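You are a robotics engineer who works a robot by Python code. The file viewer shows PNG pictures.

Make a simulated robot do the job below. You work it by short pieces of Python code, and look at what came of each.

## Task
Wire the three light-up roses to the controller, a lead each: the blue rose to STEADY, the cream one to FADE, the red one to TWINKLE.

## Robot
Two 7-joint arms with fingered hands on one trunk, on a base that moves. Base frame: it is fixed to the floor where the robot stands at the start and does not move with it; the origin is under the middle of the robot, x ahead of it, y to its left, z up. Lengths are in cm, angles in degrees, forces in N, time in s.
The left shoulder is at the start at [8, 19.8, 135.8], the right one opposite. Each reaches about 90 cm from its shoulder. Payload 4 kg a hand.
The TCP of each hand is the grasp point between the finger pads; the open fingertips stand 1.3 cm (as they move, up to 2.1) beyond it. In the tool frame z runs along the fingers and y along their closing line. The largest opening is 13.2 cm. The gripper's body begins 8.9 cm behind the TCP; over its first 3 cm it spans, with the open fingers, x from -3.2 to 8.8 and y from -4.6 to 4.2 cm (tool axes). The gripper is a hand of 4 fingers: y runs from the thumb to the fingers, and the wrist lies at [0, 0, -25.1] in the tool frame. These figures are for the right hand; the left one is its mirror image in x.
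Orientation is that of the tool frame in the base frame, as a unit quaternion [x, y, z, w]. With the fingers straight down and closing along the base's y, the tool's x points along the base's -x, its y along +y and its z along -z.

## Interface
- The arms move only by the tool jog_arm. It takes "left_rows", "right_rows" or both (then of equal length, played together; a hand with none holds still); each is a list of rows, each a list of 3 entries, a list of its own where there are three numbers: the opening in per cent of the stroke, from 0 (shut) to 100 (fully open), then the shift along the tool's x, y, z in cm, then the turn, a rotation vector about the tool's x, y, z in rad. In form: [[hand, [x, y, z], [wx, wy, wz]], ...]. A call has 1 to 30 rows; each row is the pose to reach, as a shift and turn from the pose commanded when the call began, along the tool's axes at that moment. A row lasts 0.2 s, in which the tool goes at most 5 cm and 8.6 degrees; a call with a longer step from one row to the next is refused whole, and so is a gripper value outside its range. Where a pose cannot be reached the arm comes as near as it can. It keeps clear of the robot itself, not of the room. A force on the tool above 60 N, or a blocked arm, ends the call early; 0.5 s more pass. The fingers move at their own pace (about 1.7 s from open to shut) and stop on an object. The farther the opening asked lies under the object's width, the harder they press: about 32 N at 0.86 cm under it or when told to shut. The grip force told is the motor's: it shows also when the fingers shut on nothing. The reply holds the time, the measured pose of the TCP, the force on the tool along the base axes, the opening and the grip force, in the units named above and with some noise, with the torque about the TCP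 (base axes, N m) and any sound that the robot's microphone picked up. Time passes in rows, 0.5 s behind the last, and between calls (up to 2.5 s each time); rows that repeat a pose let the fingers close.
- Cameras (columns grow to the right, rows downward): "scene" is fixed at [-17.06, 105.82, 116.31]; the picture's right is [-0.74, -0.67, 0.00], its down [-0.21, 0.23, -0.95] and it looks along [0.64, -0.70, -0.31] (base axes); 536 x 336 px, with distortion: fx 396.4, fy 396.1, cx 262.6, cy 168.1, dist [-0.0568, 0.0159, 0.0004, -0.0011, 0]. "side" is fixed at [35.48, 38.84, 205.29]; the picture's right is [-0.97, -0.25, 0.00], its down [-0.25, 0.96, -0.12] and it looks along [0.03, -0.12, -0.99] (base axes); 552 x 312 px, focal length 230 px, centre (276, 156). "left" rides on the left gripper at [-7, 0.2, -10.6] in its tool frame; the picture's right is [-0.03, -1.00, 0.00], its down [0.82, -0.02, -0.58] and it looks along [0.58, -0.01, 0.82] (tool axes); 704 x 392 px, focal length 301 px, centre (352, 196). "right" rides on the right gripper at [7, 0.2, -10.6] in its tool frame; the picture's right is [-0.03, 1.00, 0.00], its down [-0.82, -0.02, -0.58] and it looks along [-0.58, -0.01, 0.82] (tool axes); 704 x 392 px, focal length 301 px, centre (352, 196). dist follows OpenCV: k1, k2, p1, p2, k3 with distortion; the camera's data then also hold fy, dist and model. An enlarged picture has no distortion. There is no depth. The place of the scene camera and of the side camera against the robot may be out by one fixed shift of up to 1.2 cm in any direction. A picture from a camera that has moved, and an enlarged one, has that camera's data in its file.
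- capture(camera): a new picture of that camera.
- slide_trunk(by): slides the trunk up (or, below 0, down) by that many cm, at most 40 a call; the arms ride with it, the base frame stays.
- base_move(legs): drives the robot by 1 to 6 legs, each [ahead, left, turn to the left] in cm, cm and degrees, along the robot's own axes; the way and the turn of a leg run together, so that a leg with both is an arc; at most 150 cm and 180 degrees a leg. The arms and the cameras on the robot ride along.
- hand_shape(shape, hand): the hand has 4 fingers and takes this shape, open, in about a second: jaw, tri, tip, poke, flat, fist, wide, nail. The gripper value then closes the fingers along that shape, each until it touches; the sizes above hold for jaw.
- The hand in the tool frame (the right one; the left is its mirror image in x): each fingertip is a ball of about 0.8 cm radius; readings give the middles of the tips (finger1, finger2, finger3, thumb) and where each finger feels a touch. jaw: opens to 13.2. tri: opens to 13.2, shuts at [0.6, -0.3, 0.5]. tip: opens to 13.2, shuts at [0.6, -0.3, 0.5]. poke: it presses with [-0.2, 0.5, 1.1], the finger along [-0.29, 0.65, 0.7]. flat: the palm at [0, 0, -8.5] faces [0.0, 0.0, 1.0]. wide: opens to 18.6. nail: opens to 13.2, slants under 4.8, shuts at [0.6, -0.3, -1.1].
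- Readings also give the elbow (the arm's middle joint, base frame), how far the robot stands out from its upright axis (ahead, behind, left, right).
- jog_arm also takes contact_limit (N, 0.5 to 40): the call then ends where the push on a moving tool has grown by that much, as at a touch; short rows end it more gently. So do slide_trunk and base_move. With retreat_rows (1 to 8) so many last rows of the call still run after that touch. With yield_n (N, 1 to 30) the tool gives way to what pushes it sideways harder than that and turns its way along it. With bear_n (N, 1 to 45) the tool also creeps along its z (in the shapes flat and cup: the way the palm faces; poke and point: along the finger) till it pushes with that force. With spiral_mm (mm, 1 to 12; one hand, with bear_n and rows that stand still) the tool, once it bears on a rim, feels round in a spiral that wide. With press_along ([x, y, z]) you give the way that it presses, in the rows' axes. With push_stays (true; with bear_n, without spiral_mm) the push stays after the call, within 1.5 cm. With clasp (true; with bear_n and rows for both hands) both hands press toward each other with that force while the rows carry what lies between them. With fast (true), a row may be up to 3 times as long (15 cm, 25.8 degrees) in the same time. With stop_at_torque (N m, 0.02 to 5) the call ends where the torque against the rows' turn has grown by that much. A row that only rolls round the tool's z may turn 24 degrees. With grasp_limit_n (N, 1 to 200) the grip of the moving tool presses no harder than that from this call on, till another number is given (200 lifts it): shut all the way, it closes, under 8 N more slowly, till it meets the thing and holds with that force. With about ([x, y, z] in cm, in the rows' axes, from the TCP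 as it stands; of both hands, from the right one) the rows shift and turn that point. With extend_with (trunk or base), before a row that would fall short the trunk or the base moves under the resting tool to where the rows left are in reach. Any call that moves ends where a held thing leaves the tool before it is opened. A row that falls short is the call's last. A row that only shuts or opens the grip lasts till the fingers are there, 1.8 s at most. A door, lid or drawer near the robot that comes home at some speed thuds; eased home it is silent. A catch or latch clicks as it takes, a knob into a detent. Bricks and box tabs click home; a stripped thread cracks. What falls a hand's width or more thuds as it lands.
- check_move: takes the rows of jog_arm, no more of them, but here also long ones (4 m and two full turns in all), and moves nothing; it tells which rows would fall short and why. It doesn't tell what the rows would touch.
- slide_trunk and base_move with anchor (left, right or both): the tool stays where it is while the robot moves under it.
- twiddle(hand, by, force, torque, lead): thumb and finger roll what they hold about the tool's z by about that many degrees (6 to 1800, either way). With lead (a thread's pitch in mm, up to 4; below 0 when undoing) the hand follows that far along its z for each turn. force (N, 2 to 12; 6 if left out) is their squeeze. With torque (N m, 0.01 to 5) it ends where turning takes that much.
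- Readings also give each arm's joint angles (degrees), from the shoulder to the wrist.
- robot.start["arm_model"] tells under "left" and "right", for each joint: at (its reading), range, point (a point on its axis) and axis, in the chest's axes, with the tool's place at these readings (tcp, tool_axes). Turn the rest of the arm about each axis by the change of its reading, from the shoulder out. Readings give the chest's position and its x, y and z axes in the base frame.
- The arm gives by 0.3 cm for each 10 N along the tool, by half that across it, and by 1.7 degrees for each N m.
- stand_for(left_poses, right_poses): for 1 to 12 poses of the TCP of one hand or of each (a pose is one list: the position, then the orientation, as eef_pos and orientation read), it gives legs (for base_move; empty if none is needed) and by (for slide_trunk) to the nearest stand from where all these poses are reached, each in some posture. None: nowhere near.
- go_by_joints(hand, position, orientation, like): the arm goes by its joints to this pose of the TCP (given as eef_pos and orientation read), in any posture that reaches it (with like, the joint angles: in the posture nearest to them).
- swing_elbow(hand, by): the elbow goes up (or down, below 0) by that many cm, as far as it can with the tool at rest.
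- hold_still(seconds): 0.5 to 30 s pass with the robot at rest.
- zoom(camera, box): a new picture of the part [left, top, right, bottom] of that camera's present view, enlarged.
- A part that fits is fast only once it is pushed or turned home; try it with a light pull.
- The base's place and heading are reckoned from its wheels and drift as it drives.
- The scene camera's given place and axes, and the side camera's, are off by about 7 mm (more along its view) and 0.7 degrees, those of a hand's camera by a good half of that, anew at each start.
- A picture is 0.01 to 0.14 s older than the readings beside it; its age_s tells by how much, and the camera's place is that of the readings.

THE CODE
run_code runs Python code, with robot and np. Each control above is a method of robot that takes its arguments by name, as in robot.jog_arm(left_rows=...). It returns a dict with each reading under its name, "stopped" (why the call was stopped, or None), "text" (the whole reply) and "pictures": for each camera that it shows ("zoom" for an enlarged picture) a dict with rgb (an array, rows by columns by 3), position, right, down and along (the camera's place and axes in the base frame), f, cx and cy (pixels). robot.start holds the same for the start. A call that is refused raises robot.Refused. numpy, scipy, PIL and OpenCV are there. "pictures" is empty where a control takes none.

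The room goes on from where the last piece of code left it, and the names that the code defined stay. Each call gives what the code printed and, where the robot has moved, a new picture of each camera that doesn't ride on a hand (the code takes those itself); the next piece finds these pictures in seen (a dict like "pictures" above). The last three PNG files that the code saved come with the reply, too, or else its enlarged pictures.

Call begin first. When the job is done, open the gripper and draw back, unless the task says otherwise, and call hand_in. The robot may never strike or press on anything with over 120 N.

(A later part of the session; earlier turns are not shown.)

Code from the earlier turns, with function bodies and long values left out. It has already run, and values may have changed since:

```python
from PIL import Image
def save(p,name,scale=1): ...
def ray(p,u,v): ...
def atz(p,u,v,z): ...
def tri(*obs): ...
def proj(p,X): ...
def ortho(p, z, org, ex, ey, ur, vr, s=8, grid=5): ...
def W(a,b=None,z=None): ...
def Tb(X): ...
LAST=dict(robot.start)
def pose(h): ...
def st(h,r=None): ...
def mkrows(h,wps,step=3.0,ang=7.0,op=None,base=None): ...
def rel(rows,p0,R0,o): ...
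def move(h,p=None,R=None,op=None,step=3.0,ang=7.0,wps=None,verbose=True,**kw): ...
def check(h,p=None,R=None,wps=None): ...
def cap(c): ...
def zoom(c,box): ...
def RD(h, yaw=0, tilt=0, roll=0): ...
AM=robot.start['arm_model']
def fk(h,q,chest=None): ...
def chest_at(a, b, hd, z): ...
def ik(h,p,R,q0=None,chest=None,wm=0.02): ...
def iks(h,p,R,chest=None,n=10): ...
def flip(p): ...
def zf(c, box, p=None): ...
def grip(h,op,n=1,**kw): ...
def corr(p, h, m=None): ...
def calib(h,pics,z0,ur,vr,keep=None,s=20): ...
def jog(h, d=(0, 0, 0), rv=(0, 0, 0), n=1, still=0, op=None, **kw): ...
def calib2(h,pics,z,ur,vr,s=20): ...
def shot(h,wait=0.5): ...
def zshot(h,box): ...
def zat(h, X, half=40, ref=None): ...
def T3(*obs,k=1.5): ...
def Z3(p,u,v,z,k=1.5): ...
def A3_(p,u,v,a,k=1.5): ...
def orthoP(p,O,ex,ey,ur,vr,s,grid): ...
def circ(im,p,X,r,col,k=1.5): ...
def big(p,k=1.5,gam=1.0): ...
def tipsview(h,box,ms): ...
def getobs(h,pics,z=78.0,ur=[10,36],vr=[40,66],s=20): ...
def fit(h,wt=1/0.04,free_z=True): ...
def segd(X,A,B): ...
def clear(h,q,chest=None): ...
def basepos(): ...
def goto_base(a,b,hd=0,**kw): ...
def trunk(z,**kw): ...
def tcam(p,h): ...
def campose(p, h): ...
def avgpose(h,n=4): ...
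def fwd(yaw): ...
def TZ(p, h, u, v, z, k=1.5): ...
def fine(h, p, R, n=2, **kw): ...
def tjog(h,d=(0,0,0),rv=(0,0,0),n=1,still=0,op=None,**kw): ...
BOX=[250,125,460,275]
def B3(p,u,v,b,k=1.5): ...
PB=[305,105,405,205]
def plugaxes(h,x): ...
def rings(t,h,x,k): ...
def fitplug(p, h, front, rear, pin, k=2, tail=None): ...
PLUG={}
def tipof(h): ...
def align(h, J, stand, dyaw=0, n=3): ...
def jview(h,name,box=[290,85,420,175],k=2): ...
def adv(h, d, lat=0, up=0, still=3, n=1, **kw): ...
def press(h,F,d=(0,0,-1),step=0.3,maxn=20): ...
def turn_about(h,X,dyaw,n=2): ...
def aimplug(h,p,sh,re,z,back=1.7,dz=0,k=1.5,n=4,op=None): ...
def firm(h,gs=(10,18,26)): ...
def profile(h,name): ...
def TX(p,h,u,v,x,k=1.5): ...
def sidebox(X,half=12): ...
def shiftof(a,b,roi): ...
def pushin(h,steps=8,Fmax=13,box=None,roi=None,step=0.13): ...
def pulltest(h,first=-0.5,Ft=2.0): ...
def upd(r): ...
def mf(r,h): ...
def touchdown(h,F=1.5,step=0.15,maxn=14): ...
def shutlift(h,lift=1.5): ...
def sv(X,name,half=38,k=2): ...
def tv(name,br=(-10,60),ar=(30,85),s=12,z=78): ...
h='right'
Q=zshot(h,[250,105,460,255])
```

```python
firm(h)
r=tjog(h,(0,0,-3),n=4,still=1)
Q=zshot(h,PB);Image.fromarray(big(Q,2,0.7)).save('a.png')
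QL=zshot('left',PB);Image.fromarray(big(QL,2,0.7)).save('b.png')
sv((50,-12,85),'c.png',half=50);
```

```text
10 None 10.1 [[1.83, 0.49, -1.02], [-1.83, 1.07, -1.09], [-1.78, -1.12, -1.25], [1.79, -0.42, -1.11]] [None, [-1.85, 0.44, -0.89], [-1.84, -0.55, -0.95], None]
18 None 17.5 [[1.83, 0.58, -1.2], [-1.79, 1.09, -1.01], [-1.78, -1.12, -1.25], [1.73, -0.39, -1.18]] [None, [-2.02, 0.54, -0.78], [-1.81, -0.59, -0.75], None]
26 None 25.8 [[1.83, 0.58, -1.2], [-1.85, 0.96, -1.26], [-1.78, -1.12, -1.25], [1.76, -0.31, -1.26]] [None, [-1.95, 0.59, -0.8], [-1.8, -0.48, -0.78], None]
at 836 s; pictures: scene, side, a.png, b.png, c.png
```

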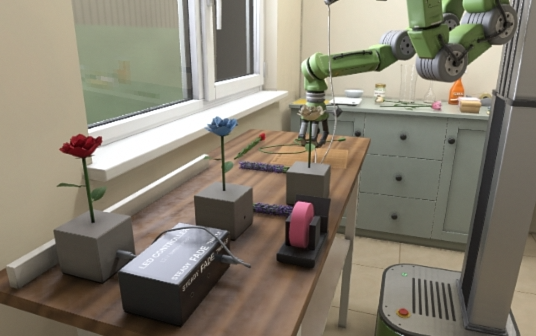

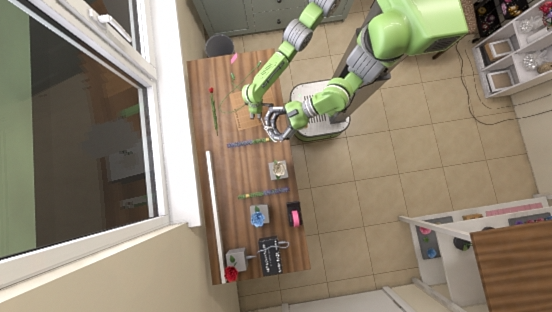

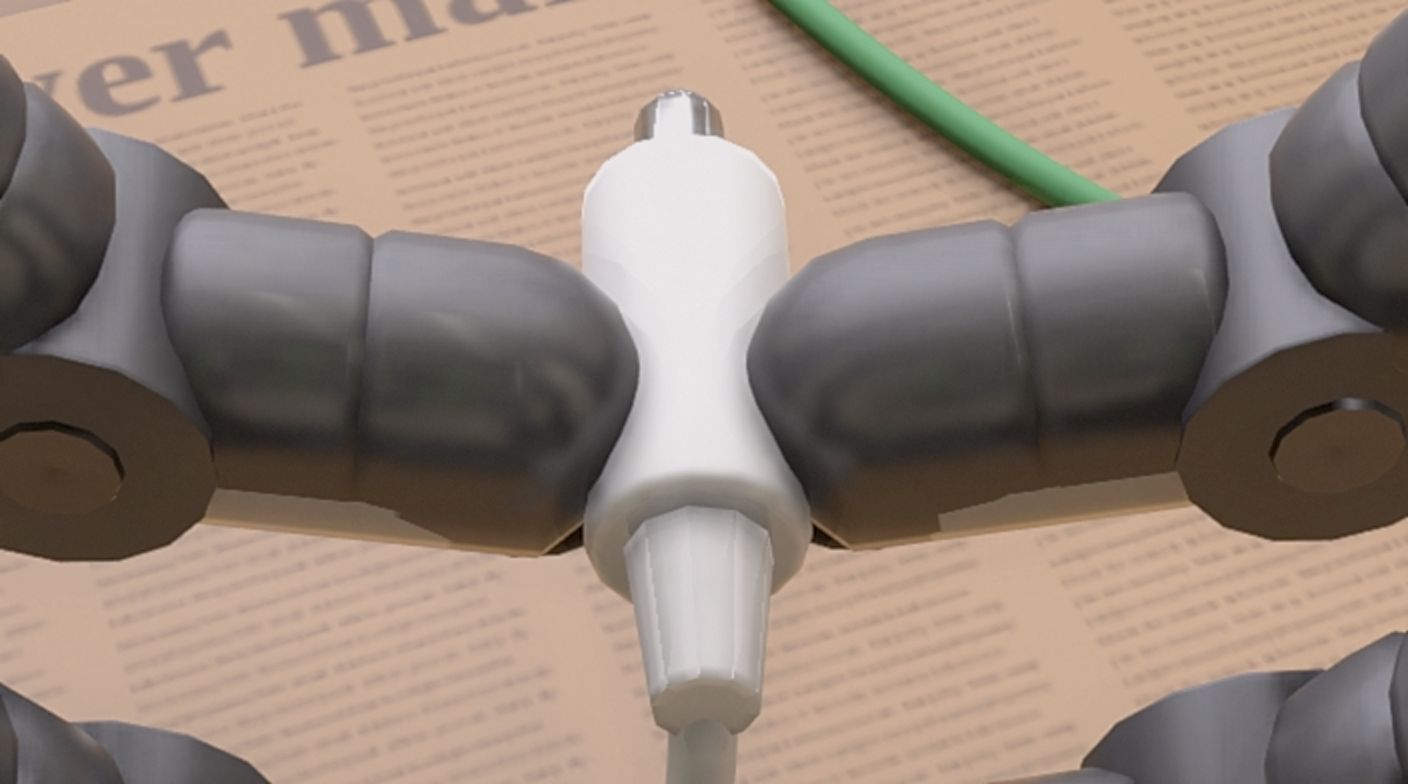

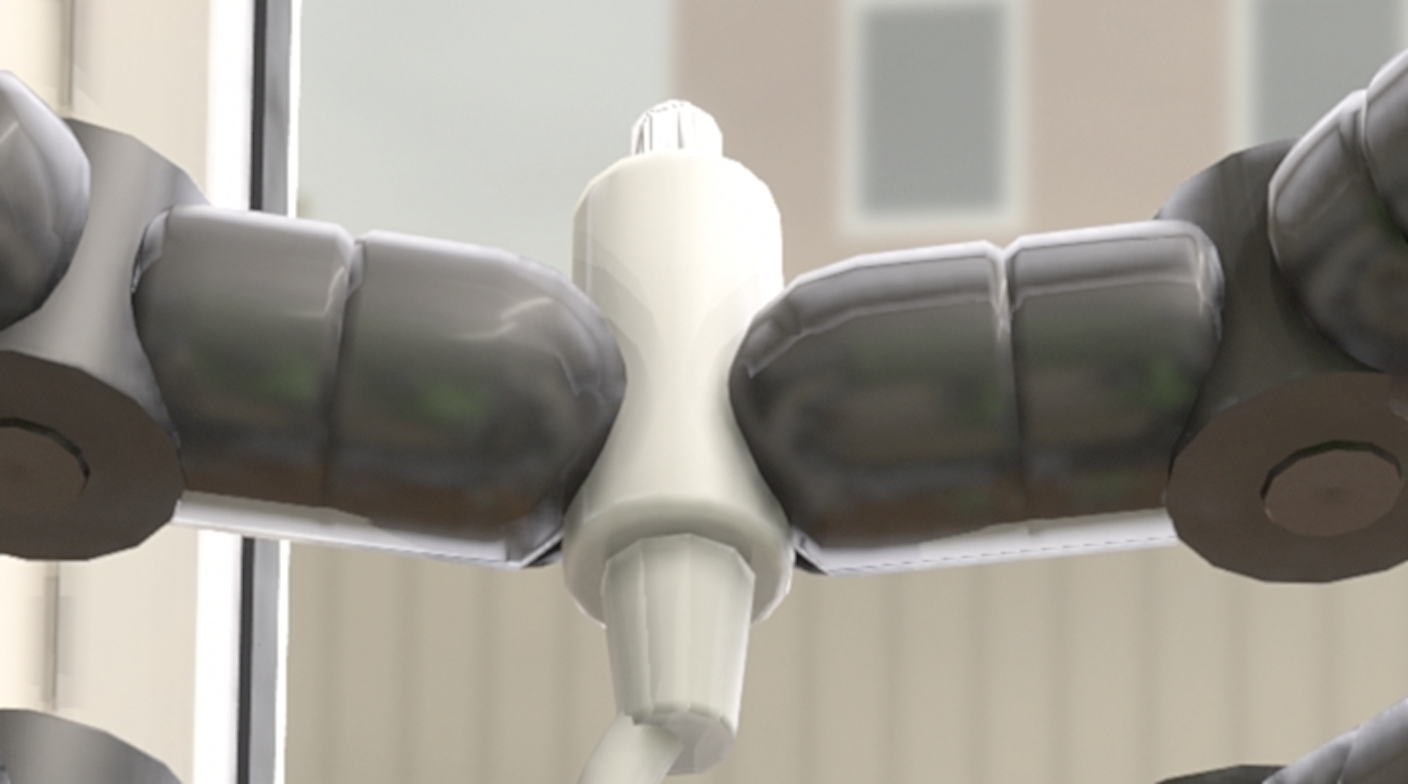

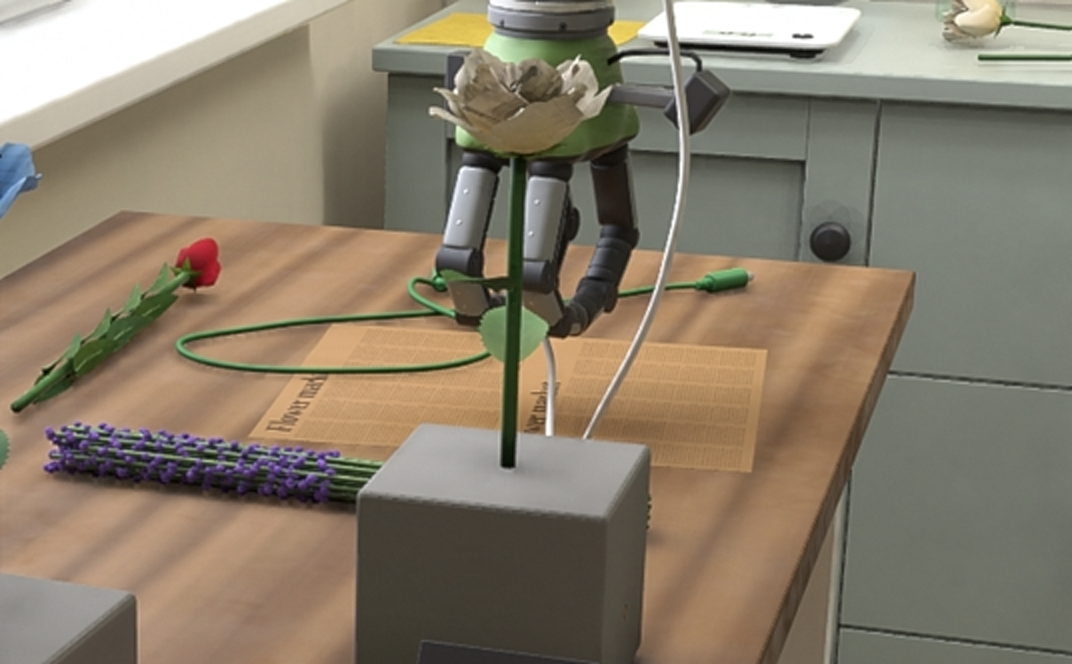

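```python
PLUG['right'],im1=fitplug(Q,'right',(583,786,134),(585,811,540),(679,90))
PLUG['left'],im2=fitplug(QL,'left',(574,781,152),(564,792,565),(677,101))
Image.fromarray(np.hstack([im1[:,450:950],im2[:,450:950]])).save('a.png')
wps=[(W(50,-21,95),RD(h,-10)),(W(48,-24,106),RD(h,0,10))]
print(check(h,wps=wps))
move(h,wps=wps,step=2)
sv((48,-10,92),'c.png',half=70);
```

```text
shoulder [-3.68 -0.01 -0.68] yaw,pitch [ 0.3  -1.53] tip [-4.63 -0.   -0.66] res [-0.36  0.06 -0.32 -0.72  0.79  0.27  0.33  0.26  1.8  -0.51]
shoulder [ 3.74 -0.05 -0.61] yaw,pitch [-1.52 -1.04] tip [ 4.69 -0.07 -0.6 ] res [ 0.06 -0.01 -0.81 -1.12  1.1   0.76 -0.06  0.84  2.51 -0.35]
every row is in reach
right fingertips at the last pose, as now bent (base frame): [[51.6, -3.4, 106.9], [54.7, -1.6, 107.5], [55.5, -3.5, 107.5], [51.9, -4.1, 106.9]]
right T [ 47.99 -24.12 106.11] x [-0.98  0.   -0.18] z [ 0.18 -0.   -0.98] F [-0.41 -0.7  -0.8 ] w 0.0 g 26.0 stop None t 838.9
at 839 s; pictures: scene, side, a.png, c.png
```

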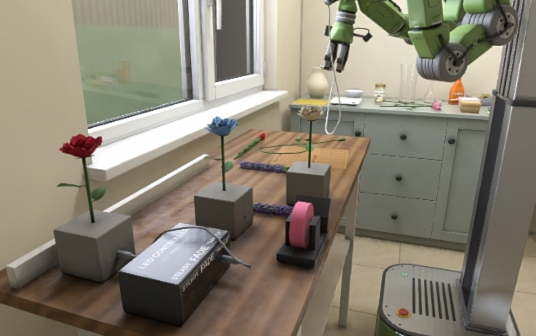

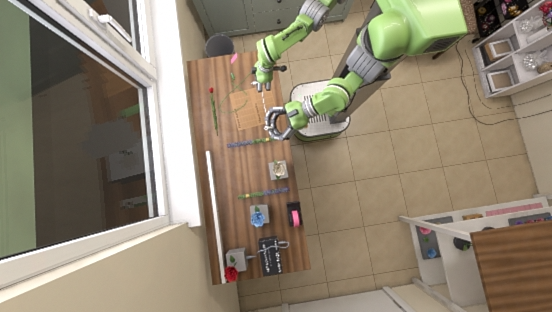

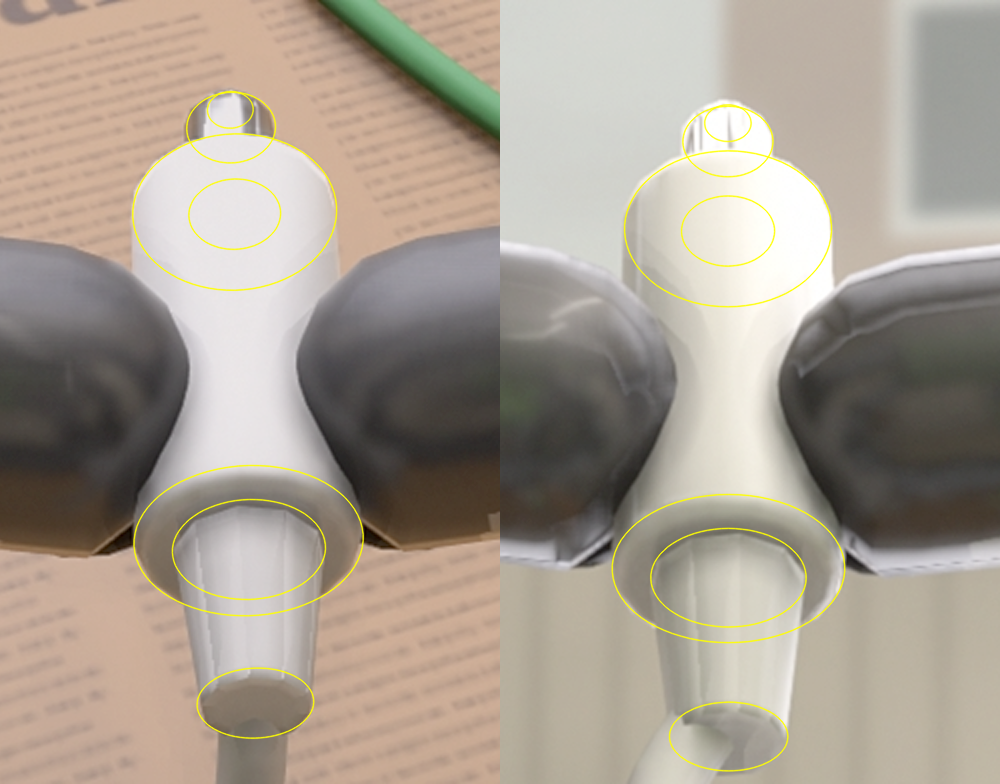

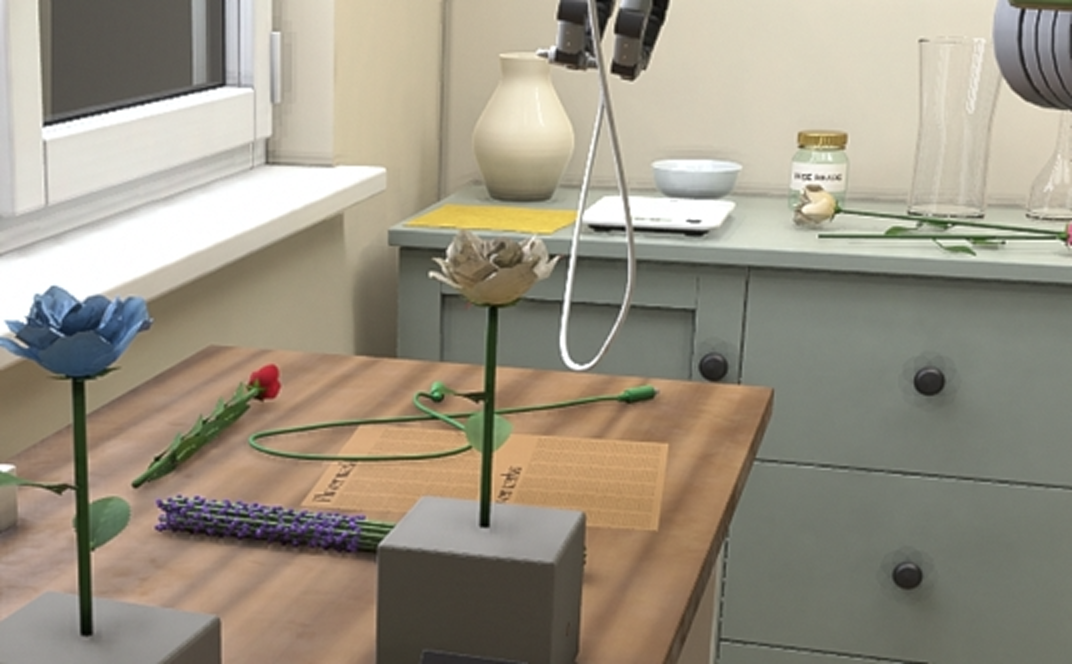

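```python
goto_base(-13,-33)
b0=basepos()[1]
wps=[(W(31,b0-12,100),RD('right',0,0))]
print(check('right',wps=wps))
wl=[(W(31,b0+28,115),RD('left',5,35)),(W(30,b0+18,98),RD('left',0,0))]
print(check('left',wps=wl))
```

```text
base [-12.99 -32.89  -0.4 ] None
every row is in reach
right fingertips at the last pose, as now bent (base frame): [[44.6, -29.3, 101.1], [47.7, -27.4, 101.1], [48.5, -29.4, 101.1], [44.9, -30.0, 101.1]]
every row is in reach
left fingertips at the last pose, as now bent (base frame): [[32.2, -2.9, 99.0], [35.8, -2.1, 99.2], [35.0, -0.2, 99.2], [31.8, -2.0, 99.1]]
at 842 s; pictures: scene, side
```

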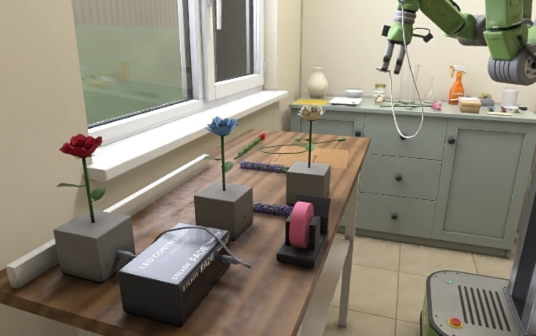

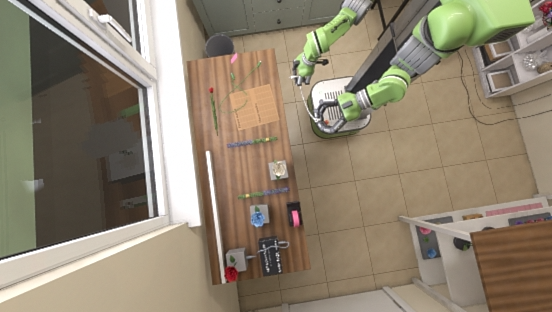

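```python
move('right',wps=wps,step=2)
move('left',wps=wl,step=2,ang=5)
goto_base(-13,-3.4)
st('left');st('right')
print(LAST['left_joint angles'],LAST['chest position'])
P=shot('left');Image.fromarray(big(P)).save('c.png')
```

```text
right T [ 31.33 -45.01  99.95] x [-1.  0.  0.] z [-0.    0.01 -1.  ] F [ 0.87 -0.26  0.5 ] w 0.0 g 26.5 stop None t 846.4
left T [ 30.03 -14.89  97.8 ] x [ 1. -0. -0.] z [-0. -0. -1.] F [ 0.39  0.92 -0.1 ] w 0.0 g 26.1 stop None t 850.2
base [-12.76  -3.56  -0.4 ] None
left T [30.03 14.29 97.83] x [ 1. -0. -0.] z [-0. -0. -1.] F [ 0.41  0.7  -0.2 ] w 0.0 g 26.3 stop None t 853.1
right T [ 31.36 -15.76  99.91] x [-1.  0. -0.] z [ 0.  0. -1.] F [-0.05  0.13 -0.6 ] w 0.0 g 25.6 stop None t 853.1
[-1.9, -34.0, 84.3, 66.4, 69.9, -159.3, -17.9] [-10.24, -8.66, 134.3]
at 854 s; pictures: scene, side, c.png
```

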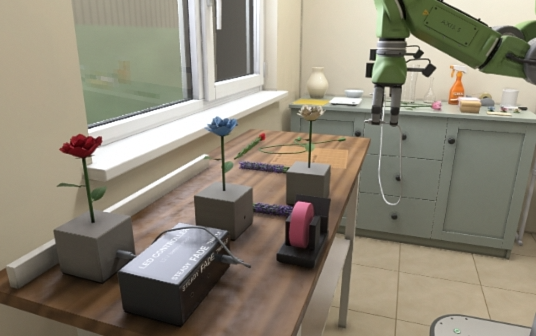

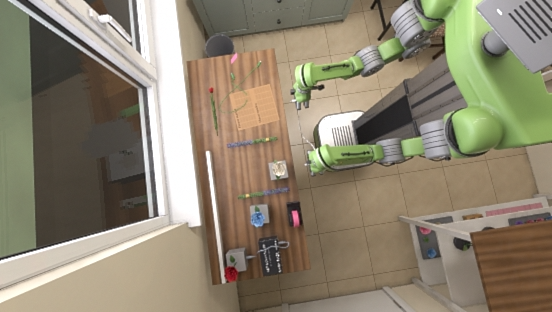

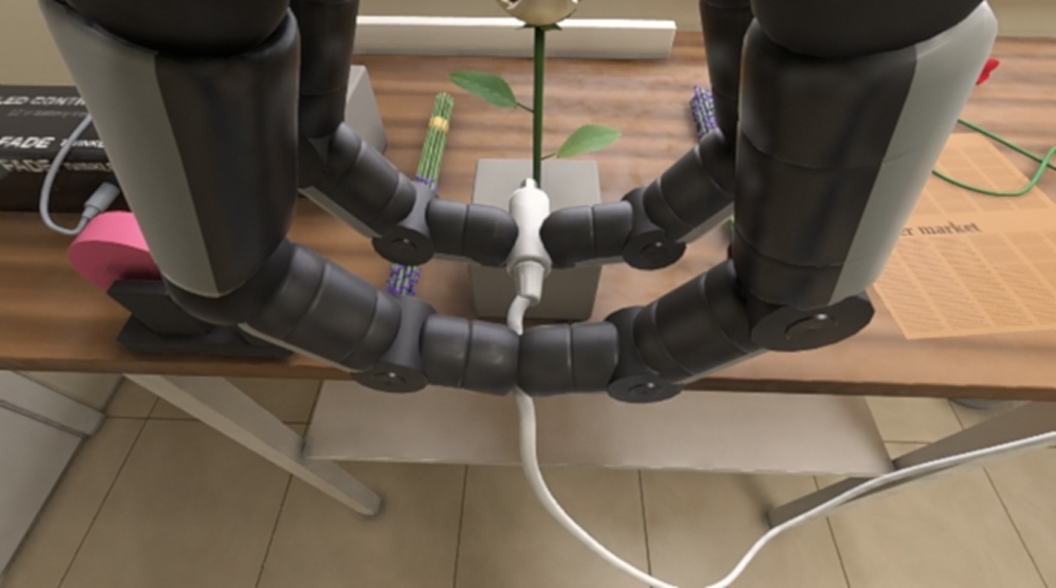

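```python
h='left'
print(np.array(AM[h]['range']).T)
print(check(h,wps=[(W(32,14.4,80.7),RD(h)),(W(38.5,14.4,80.7),RD(h))]))
q,e,m=ik(h,W(38.3,14.4,80.6),RD(h));print(q,e,m,clear(h,q))
move('right',W(31,-14,94),RD('right'),step=2)
move(h,W(32,14.4,80.7),RD(h),step=2)
print(LAST['left_joint angles'])
P=shot(h);Image.fromarray(big(P)).save('c.png')
Q=zshot(h,[250,40,460,200]);Image.fromarray(big(Q,1.5,0.7)).save('b.png')
```

```text
[[-107.  -66.  -26.    2. -164. -164. -172.]
 [ 107.  124.   95.  147.  164.  164.  172.]]
every row is in reach
left fingertips at the last pose, as now bent (base frame): [[28.2, 27.3, 81.6], [31.8, 28.1, 81.7], [31.0, 30.0, 81.7], [27.8, 28.2, 81.6]]
[  -1.44   -6.57   53.26   44.4    36.04 -111.11  -52.04] 4.2251058422825585e-14 41.73792692722575 {'cream': np.float64(0.3), 'blue': np.float64(20.8), 'red': np.float64(46.0)}
right T [ 30.91 -14.05  94.1 ] x [-1.  0. -0.] z [ 0.  0. -1.] F [-0.18 -0.68  0.4 ] w 0.0 g 26.2 stop None t 856.1
left T [31.9  14.35 80.35] x [ 1. -0. -0.] z [-0.  0. -1.] F [ 0.3  -0.56 -0.4 ] w 0.0 g 25.8 stop None t 858.4
[-1.7, -19.6, 49.8, 65.9, 40.1, -118.7, -47.9]
at 859 s; pictures: scene, side, c.png, b.png
```

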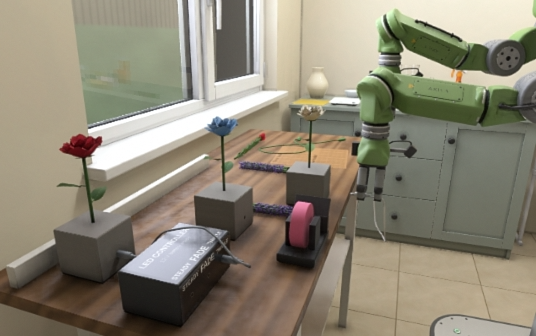

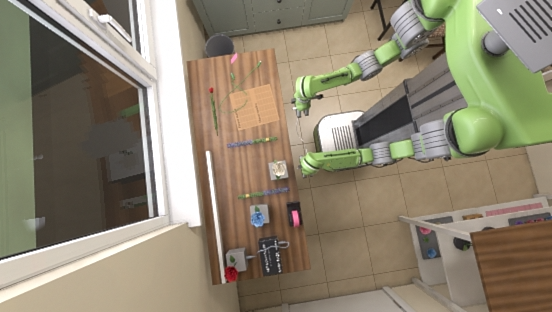

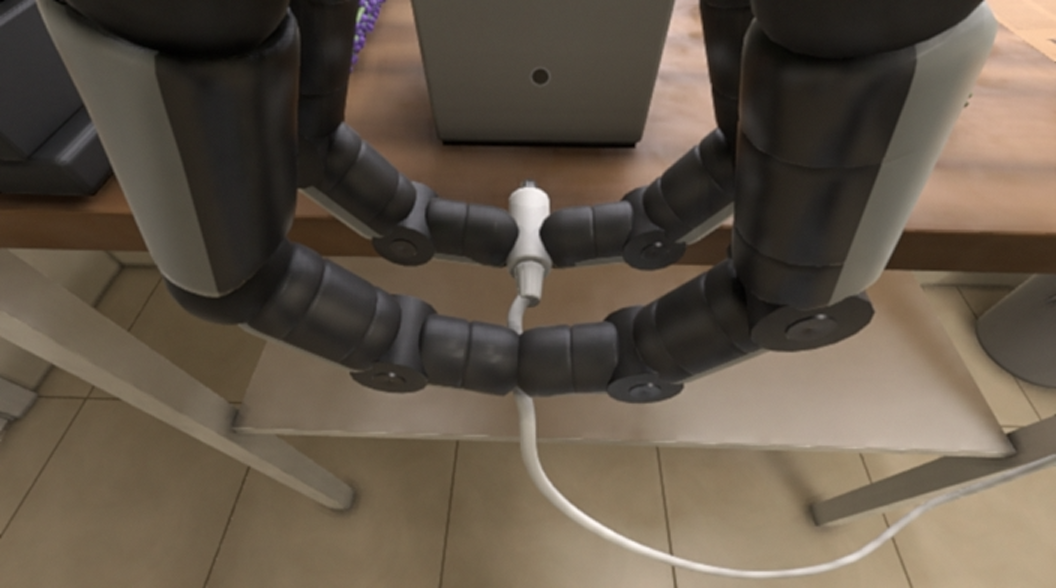

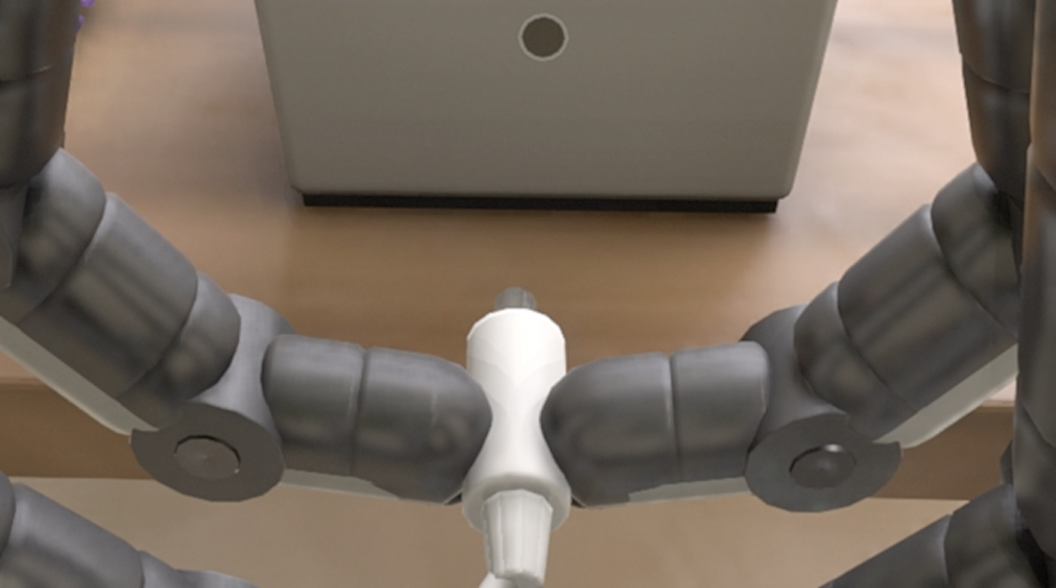

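```python
J=TZ(Q,h,544,37,81.3);A=TZ(Q,h,305,206,78);B=TZ(Q,h,775,212,78);print(J,A,B,np.degrees(np.arctan2(*(B-A)[[0,1]])))
print(Z3(Q,544,37,81.3),Z3(Q,305,206,78),Z3(Q,775,212,78))
Q1=Q
S_,d_,_,_=plugaxes(h,PLUG[h]);print(d_,Tb(pose(h)[1]@d_))
```

```text
[10.14  0.24 -1.  ] [10.33 -4.01  2.3 ] [10.34  4.43  2.3 ] 0.08884735607732337
[41.86 14.26 81.3 ] [42.05 18.5  78.  ] [42.03 10.06 78.  ]
[ 1.   -0.03  0.02] [ 1.    0.02 -0.02]
at 859 s; pictures: none, as the robot has not moved
```

```python
align(h,J,1.8,dyaw=-0.8,n=5);st(h)
upd(robot.hold_still(seconds=0.5))
Q2=jview(h,'a.png',box=[280,70,430,175])
sv((40,14,92),'b.png',half=60);
```

```text
left T [35.65 14.08 80.99] x [ 1.   -0.01 -0.01] z [-0.01 -0.   -1.  ] F [ 0.51 -1.09 -0.4 ] w 0.0 g 25.7 stop None t 860.7
tip px [678.7  378.33]
at 861 s; pictures: scene, side, a.png, b.png
```

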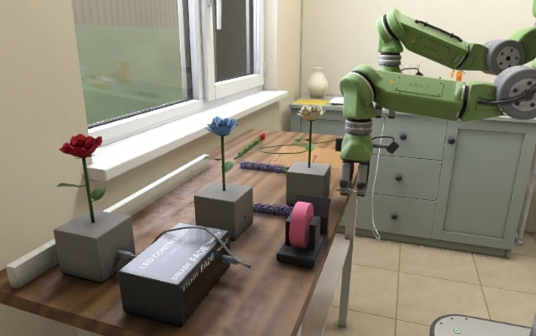

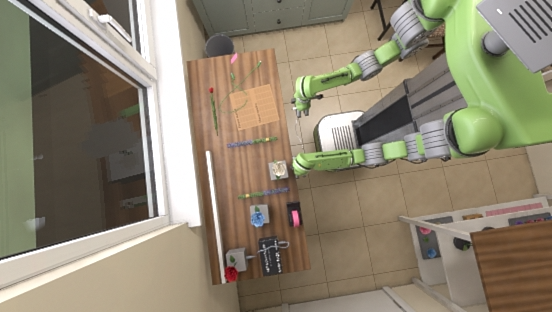

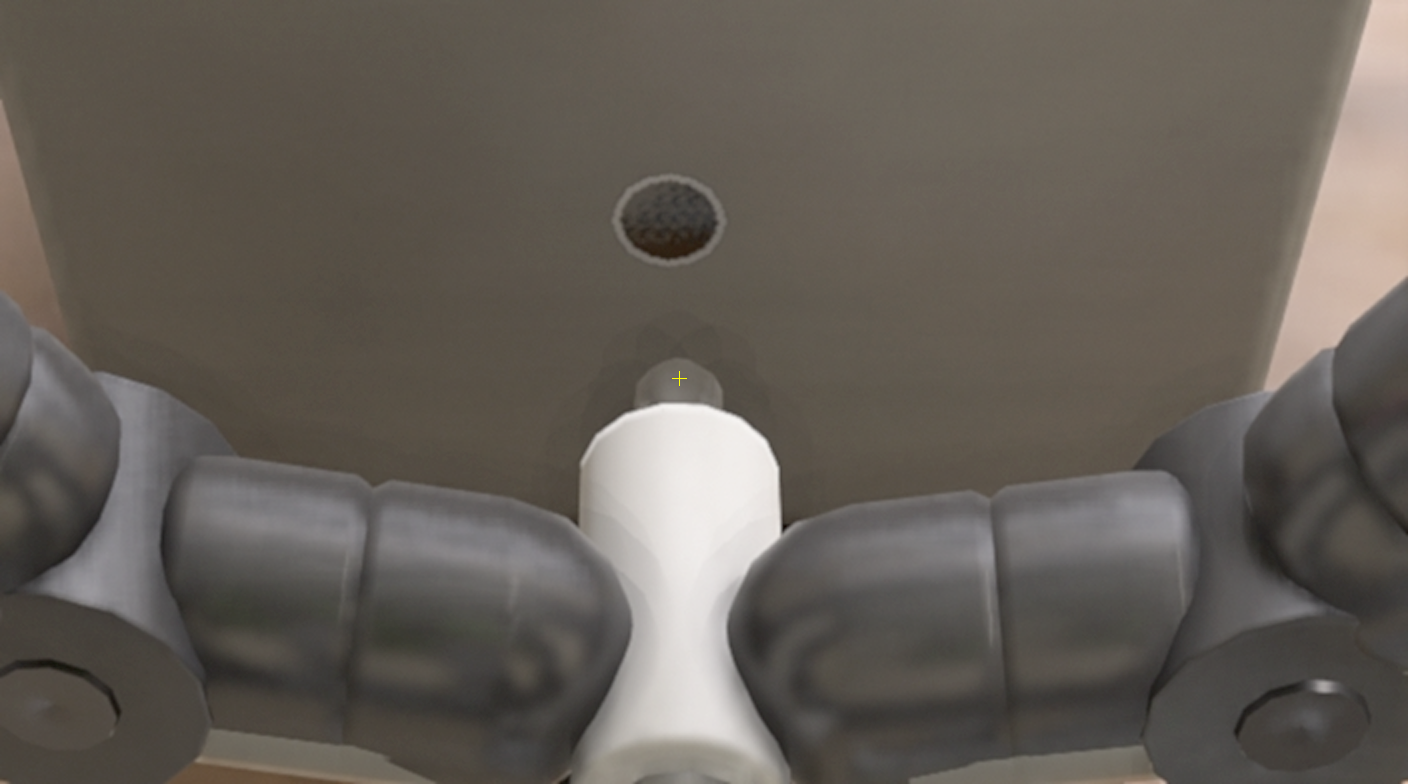

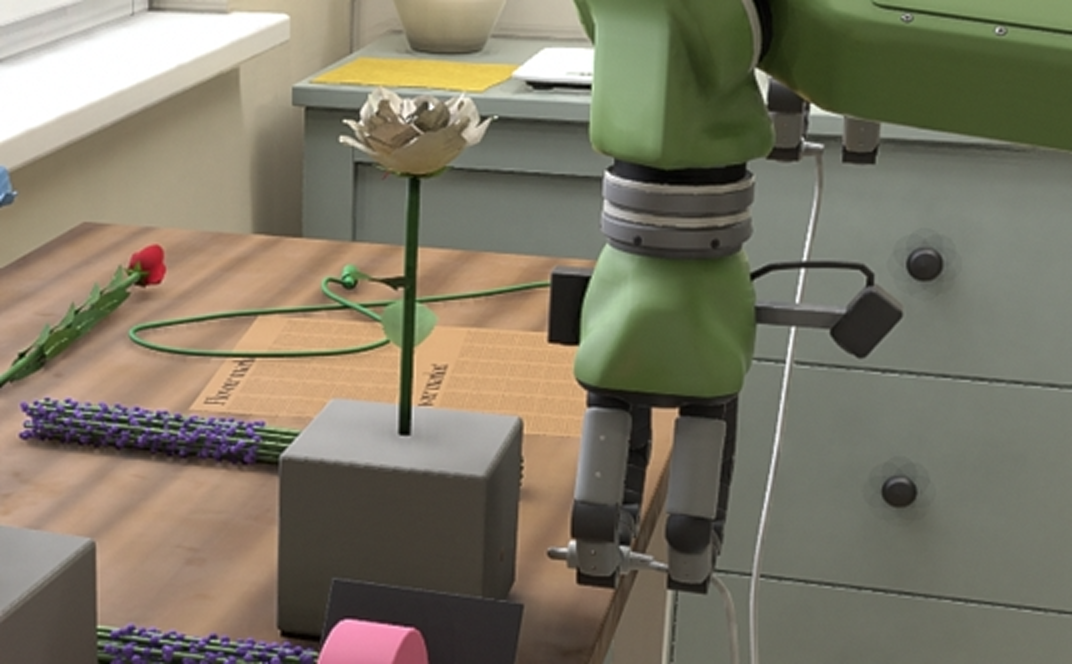

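```python
print(T3((Q1,544,37),(Q2,(669+.5)*.75-.5,(219.5+.5)*.75-.5)))
print(Z3(Q2,669,219.5,81.3,2),TZ(Q2,h,669,219.5,81.3,2),tipof(h),Tb(pose(h)[0]+pose(h)[1]@tipof(h)))
print(Z3(Q2,669,219.5,81.2,2),Z3(Q1,544,37,81.2))
```

```text
(array([42.62, 14.28, 80.87]), array([0.02, 0.02]))
[42.07 14.29 81.3 ] [ 6.58 -0.19 -0.36] [ 4.69 -0.07 -0.6 ] [40.33 14.12 81.58]
[42.2  14.29 81.2 ] [42.03 14.26 81.2 ]
at 861 s; pictures: none, as the robot has not moved
```

```python
J=TZ(Q2,h,669,219.5,81.25,2)
align(h,J,0.5,n=3);st(h)
upd(robot.hold_still(seconds=0.5))
Q3=jview(h,'a.png',box=[305,95,405,151])
profile(h,'b.png');
```

```text
left T [37.1  14.19 80.79] x [ 1.   -0.01 -0.01] z [-0.01 -0.   -1.  ] F [ 0.3  -0.56 -0.1 ] w 0.0 g 26.1 stop None t 862.9
tip px [657.75 360.51]
slope of tool x 6.873789314082365
at 864 s; pictures: scene, side, a.png, b.png
```

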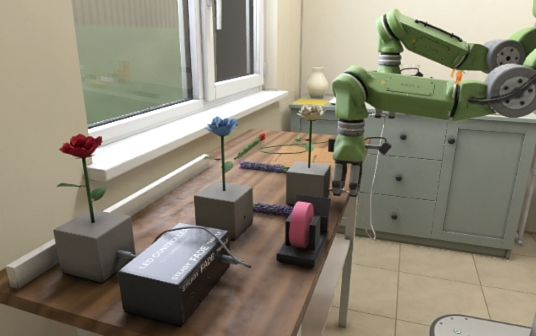

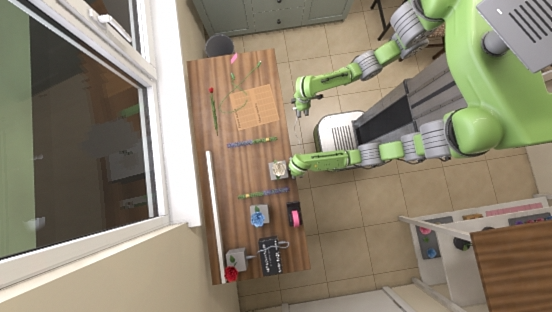

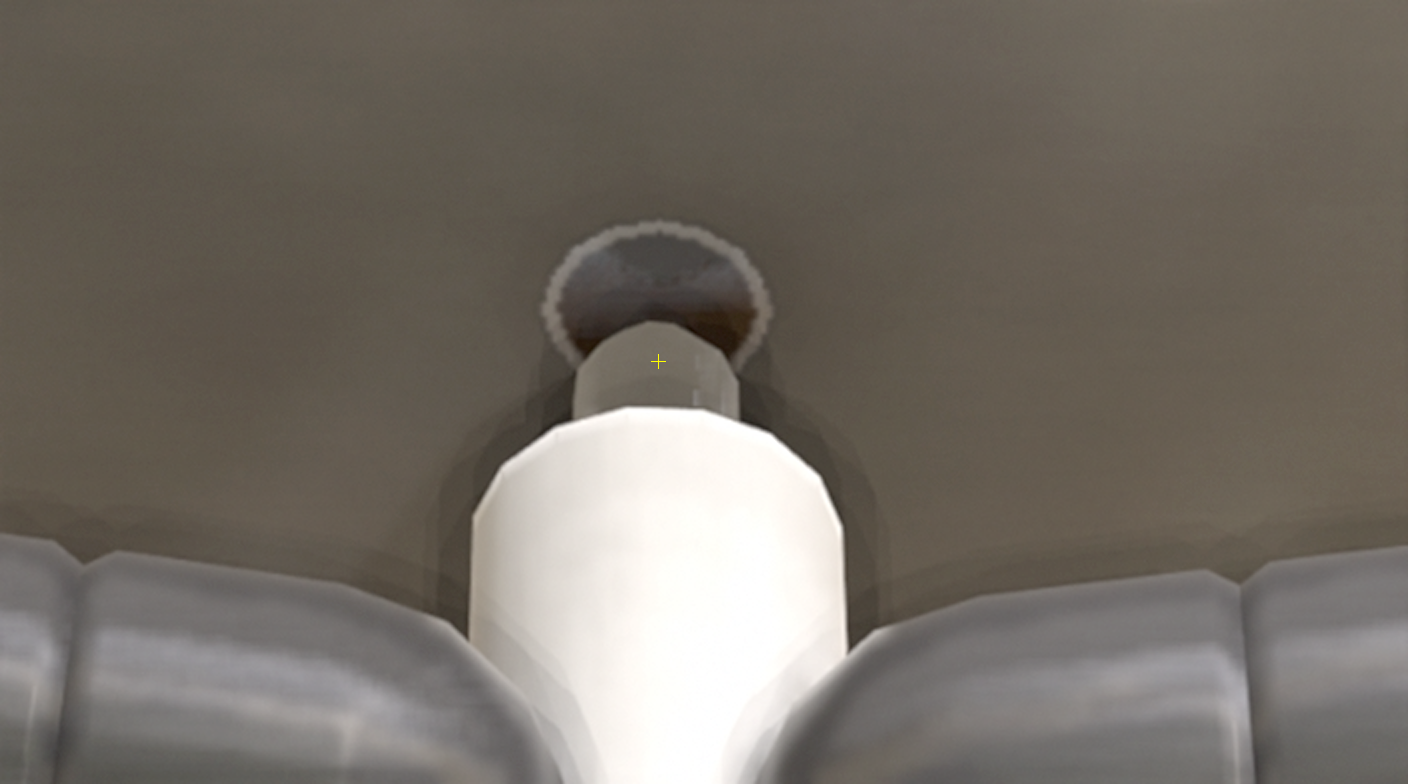

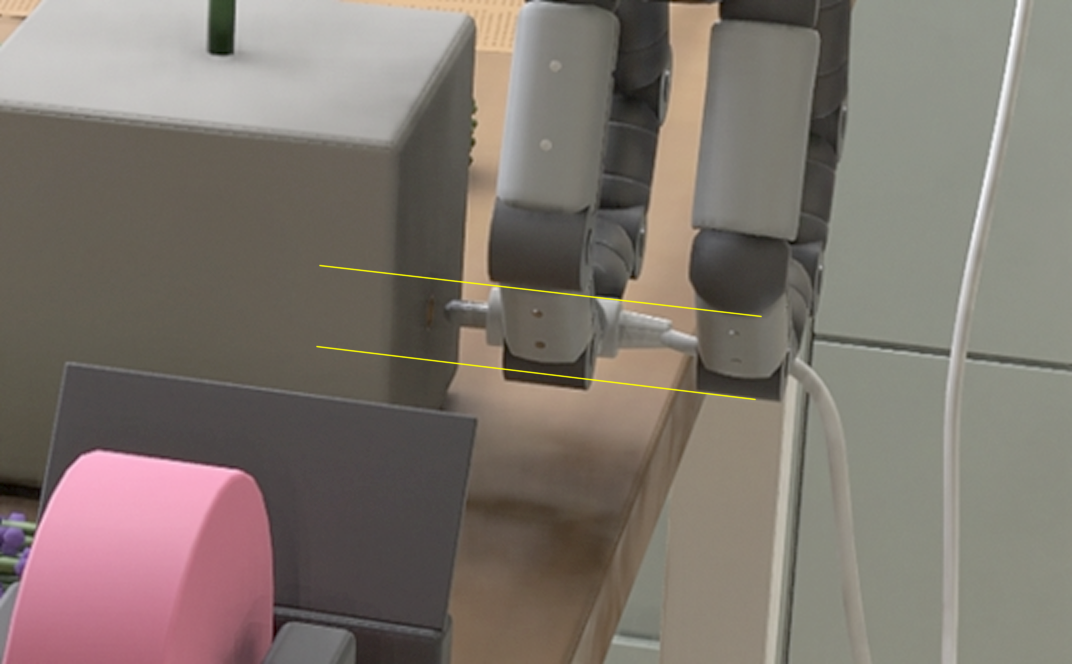

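```python
adv(h,0.25,0,-0.08)
for i in range(5):
    F=adv(h,0.15)
    if F[0]<-2: break
Q3=jview(h,'a.png',box=[305,95,405,151])
profile(h,'b.png');
```

```text
T [37.29 14.17 80.7 ] F [-0.07  0.17 -0.16] g 26.1  
T [37.32 14.3  80.49] F [-0.28  0.08 -0.36] g 25.6  
T [37.61 14.14 80.49] F [-1.01 -0.51 -0.28] g 26.5  
T [37.7  14.21 80.63] F [-3.11 -0.07  0.22] g 26.1  
tip px [657.75 360.51]
slope of tool x 6.9029315124178146
at 868 s; pictures: scene, side, a.png, b.png
```

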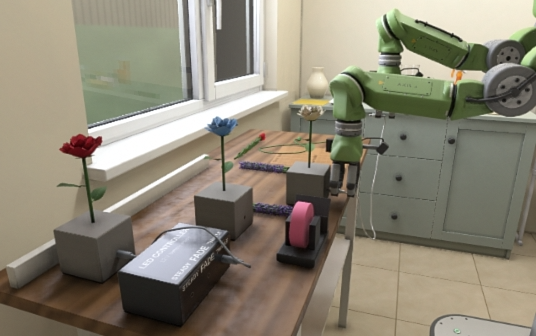

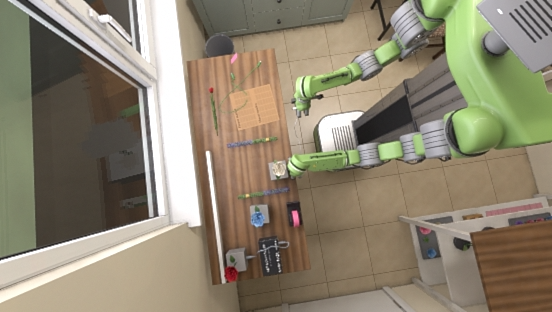

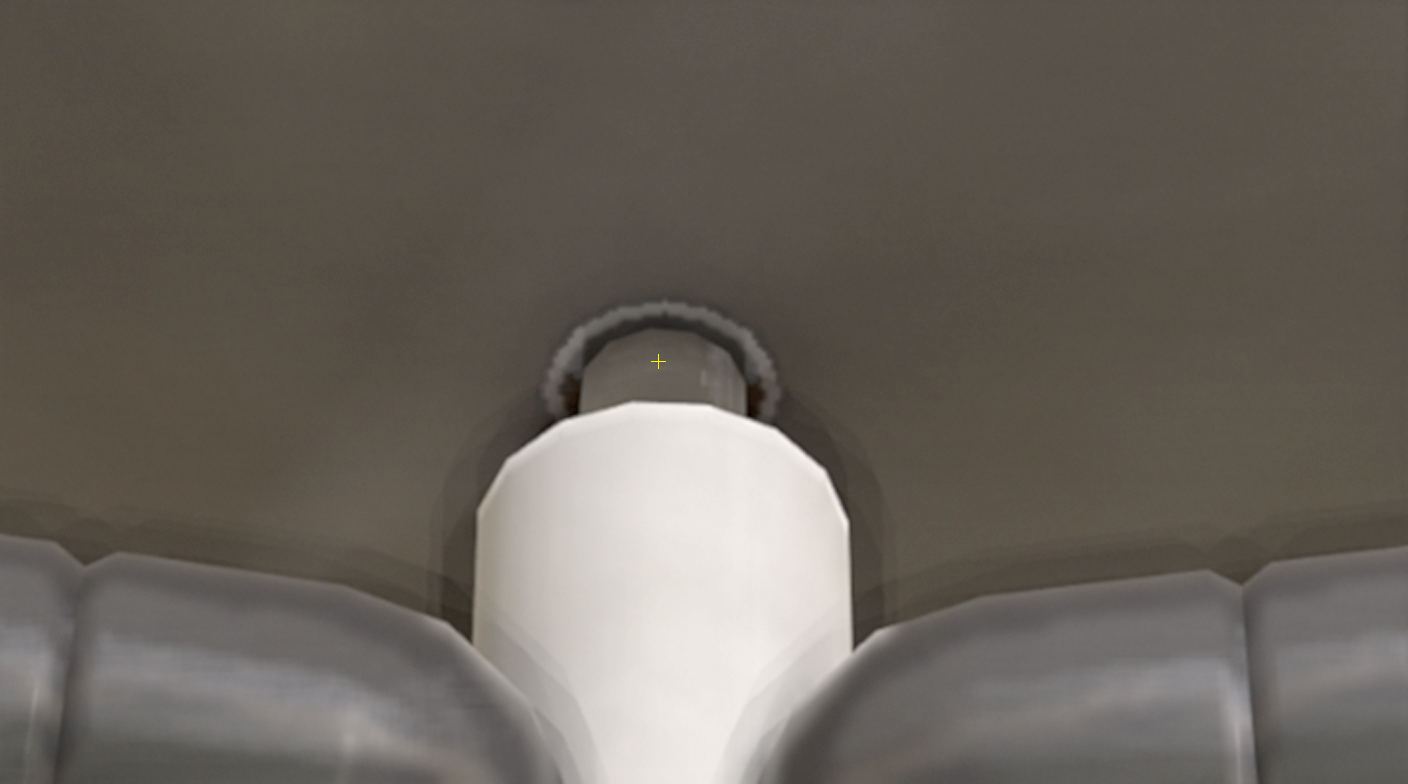

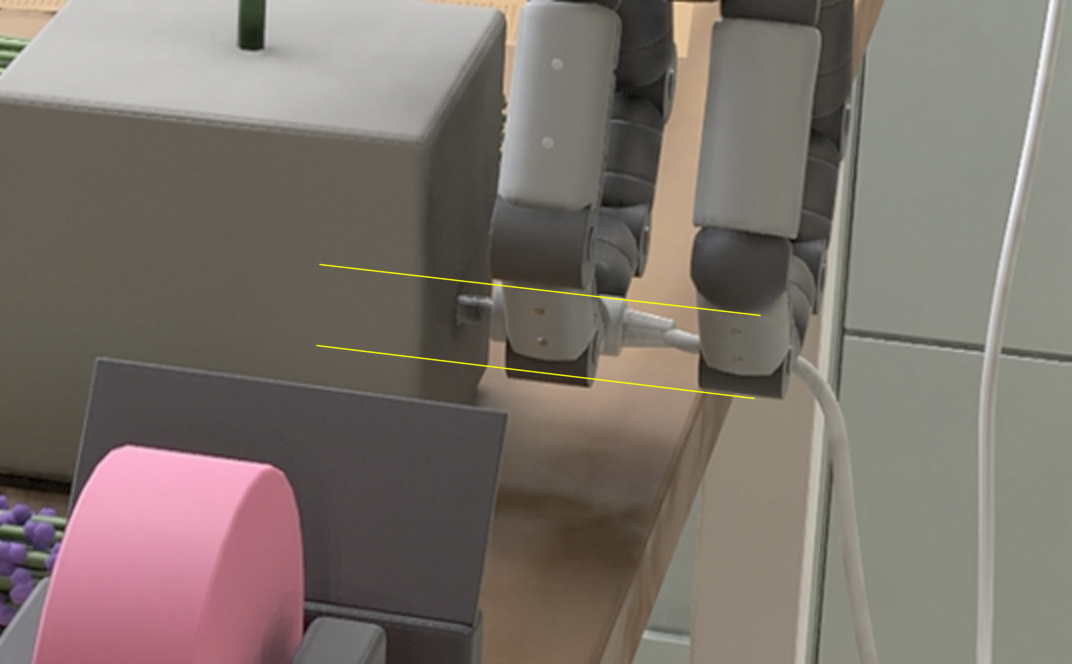

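```python
pushin(h,11,13)
Q3=jview(h,'a.png',box=[305,95,405,151])
profile(h,'b.png');sv((40,14,92),'c.png',half=60);
```

```text
T [37.75 14.24 80.63] F [-3.89 -1.01 -0.22] g 25.6  
T [37.87 14.28 80.44] F [-4.71 -0.46  1.45] g 26.0  
T [37.96 14.16 80.61] F [-6.38 -0.52  0.97] g 26.1  
T [37.99 14.17 80.62] F [-6.69 -0.44  1.04] g 26.0  
T [38.13 14.22 80.57] F [-9.22  0.19  0.98] g 25.6  
T [38.3  14.22 80.62] F [-8.24  0.51  0.22] g 25.7  
T [38.35 14.27 80.57] F [-7.95  0.89  0.25] g 25.9  ['heard: snap']
T [38.5  14.22 80.53] F [-7.85 -0.44  1.48] g 25.8  
T [38.51 14.26 80.57] F [-11.07  -1.17   0.5 ] g 26.3  
T [38.53 14.26 80.56] F [-13.2   -1.02   1.35] g 26.5  
tip px [657.75 360.51]
slope of tool x 6.917287997396448
at 878 s; pictures: scene, side, a.png, b.png, c.png
```

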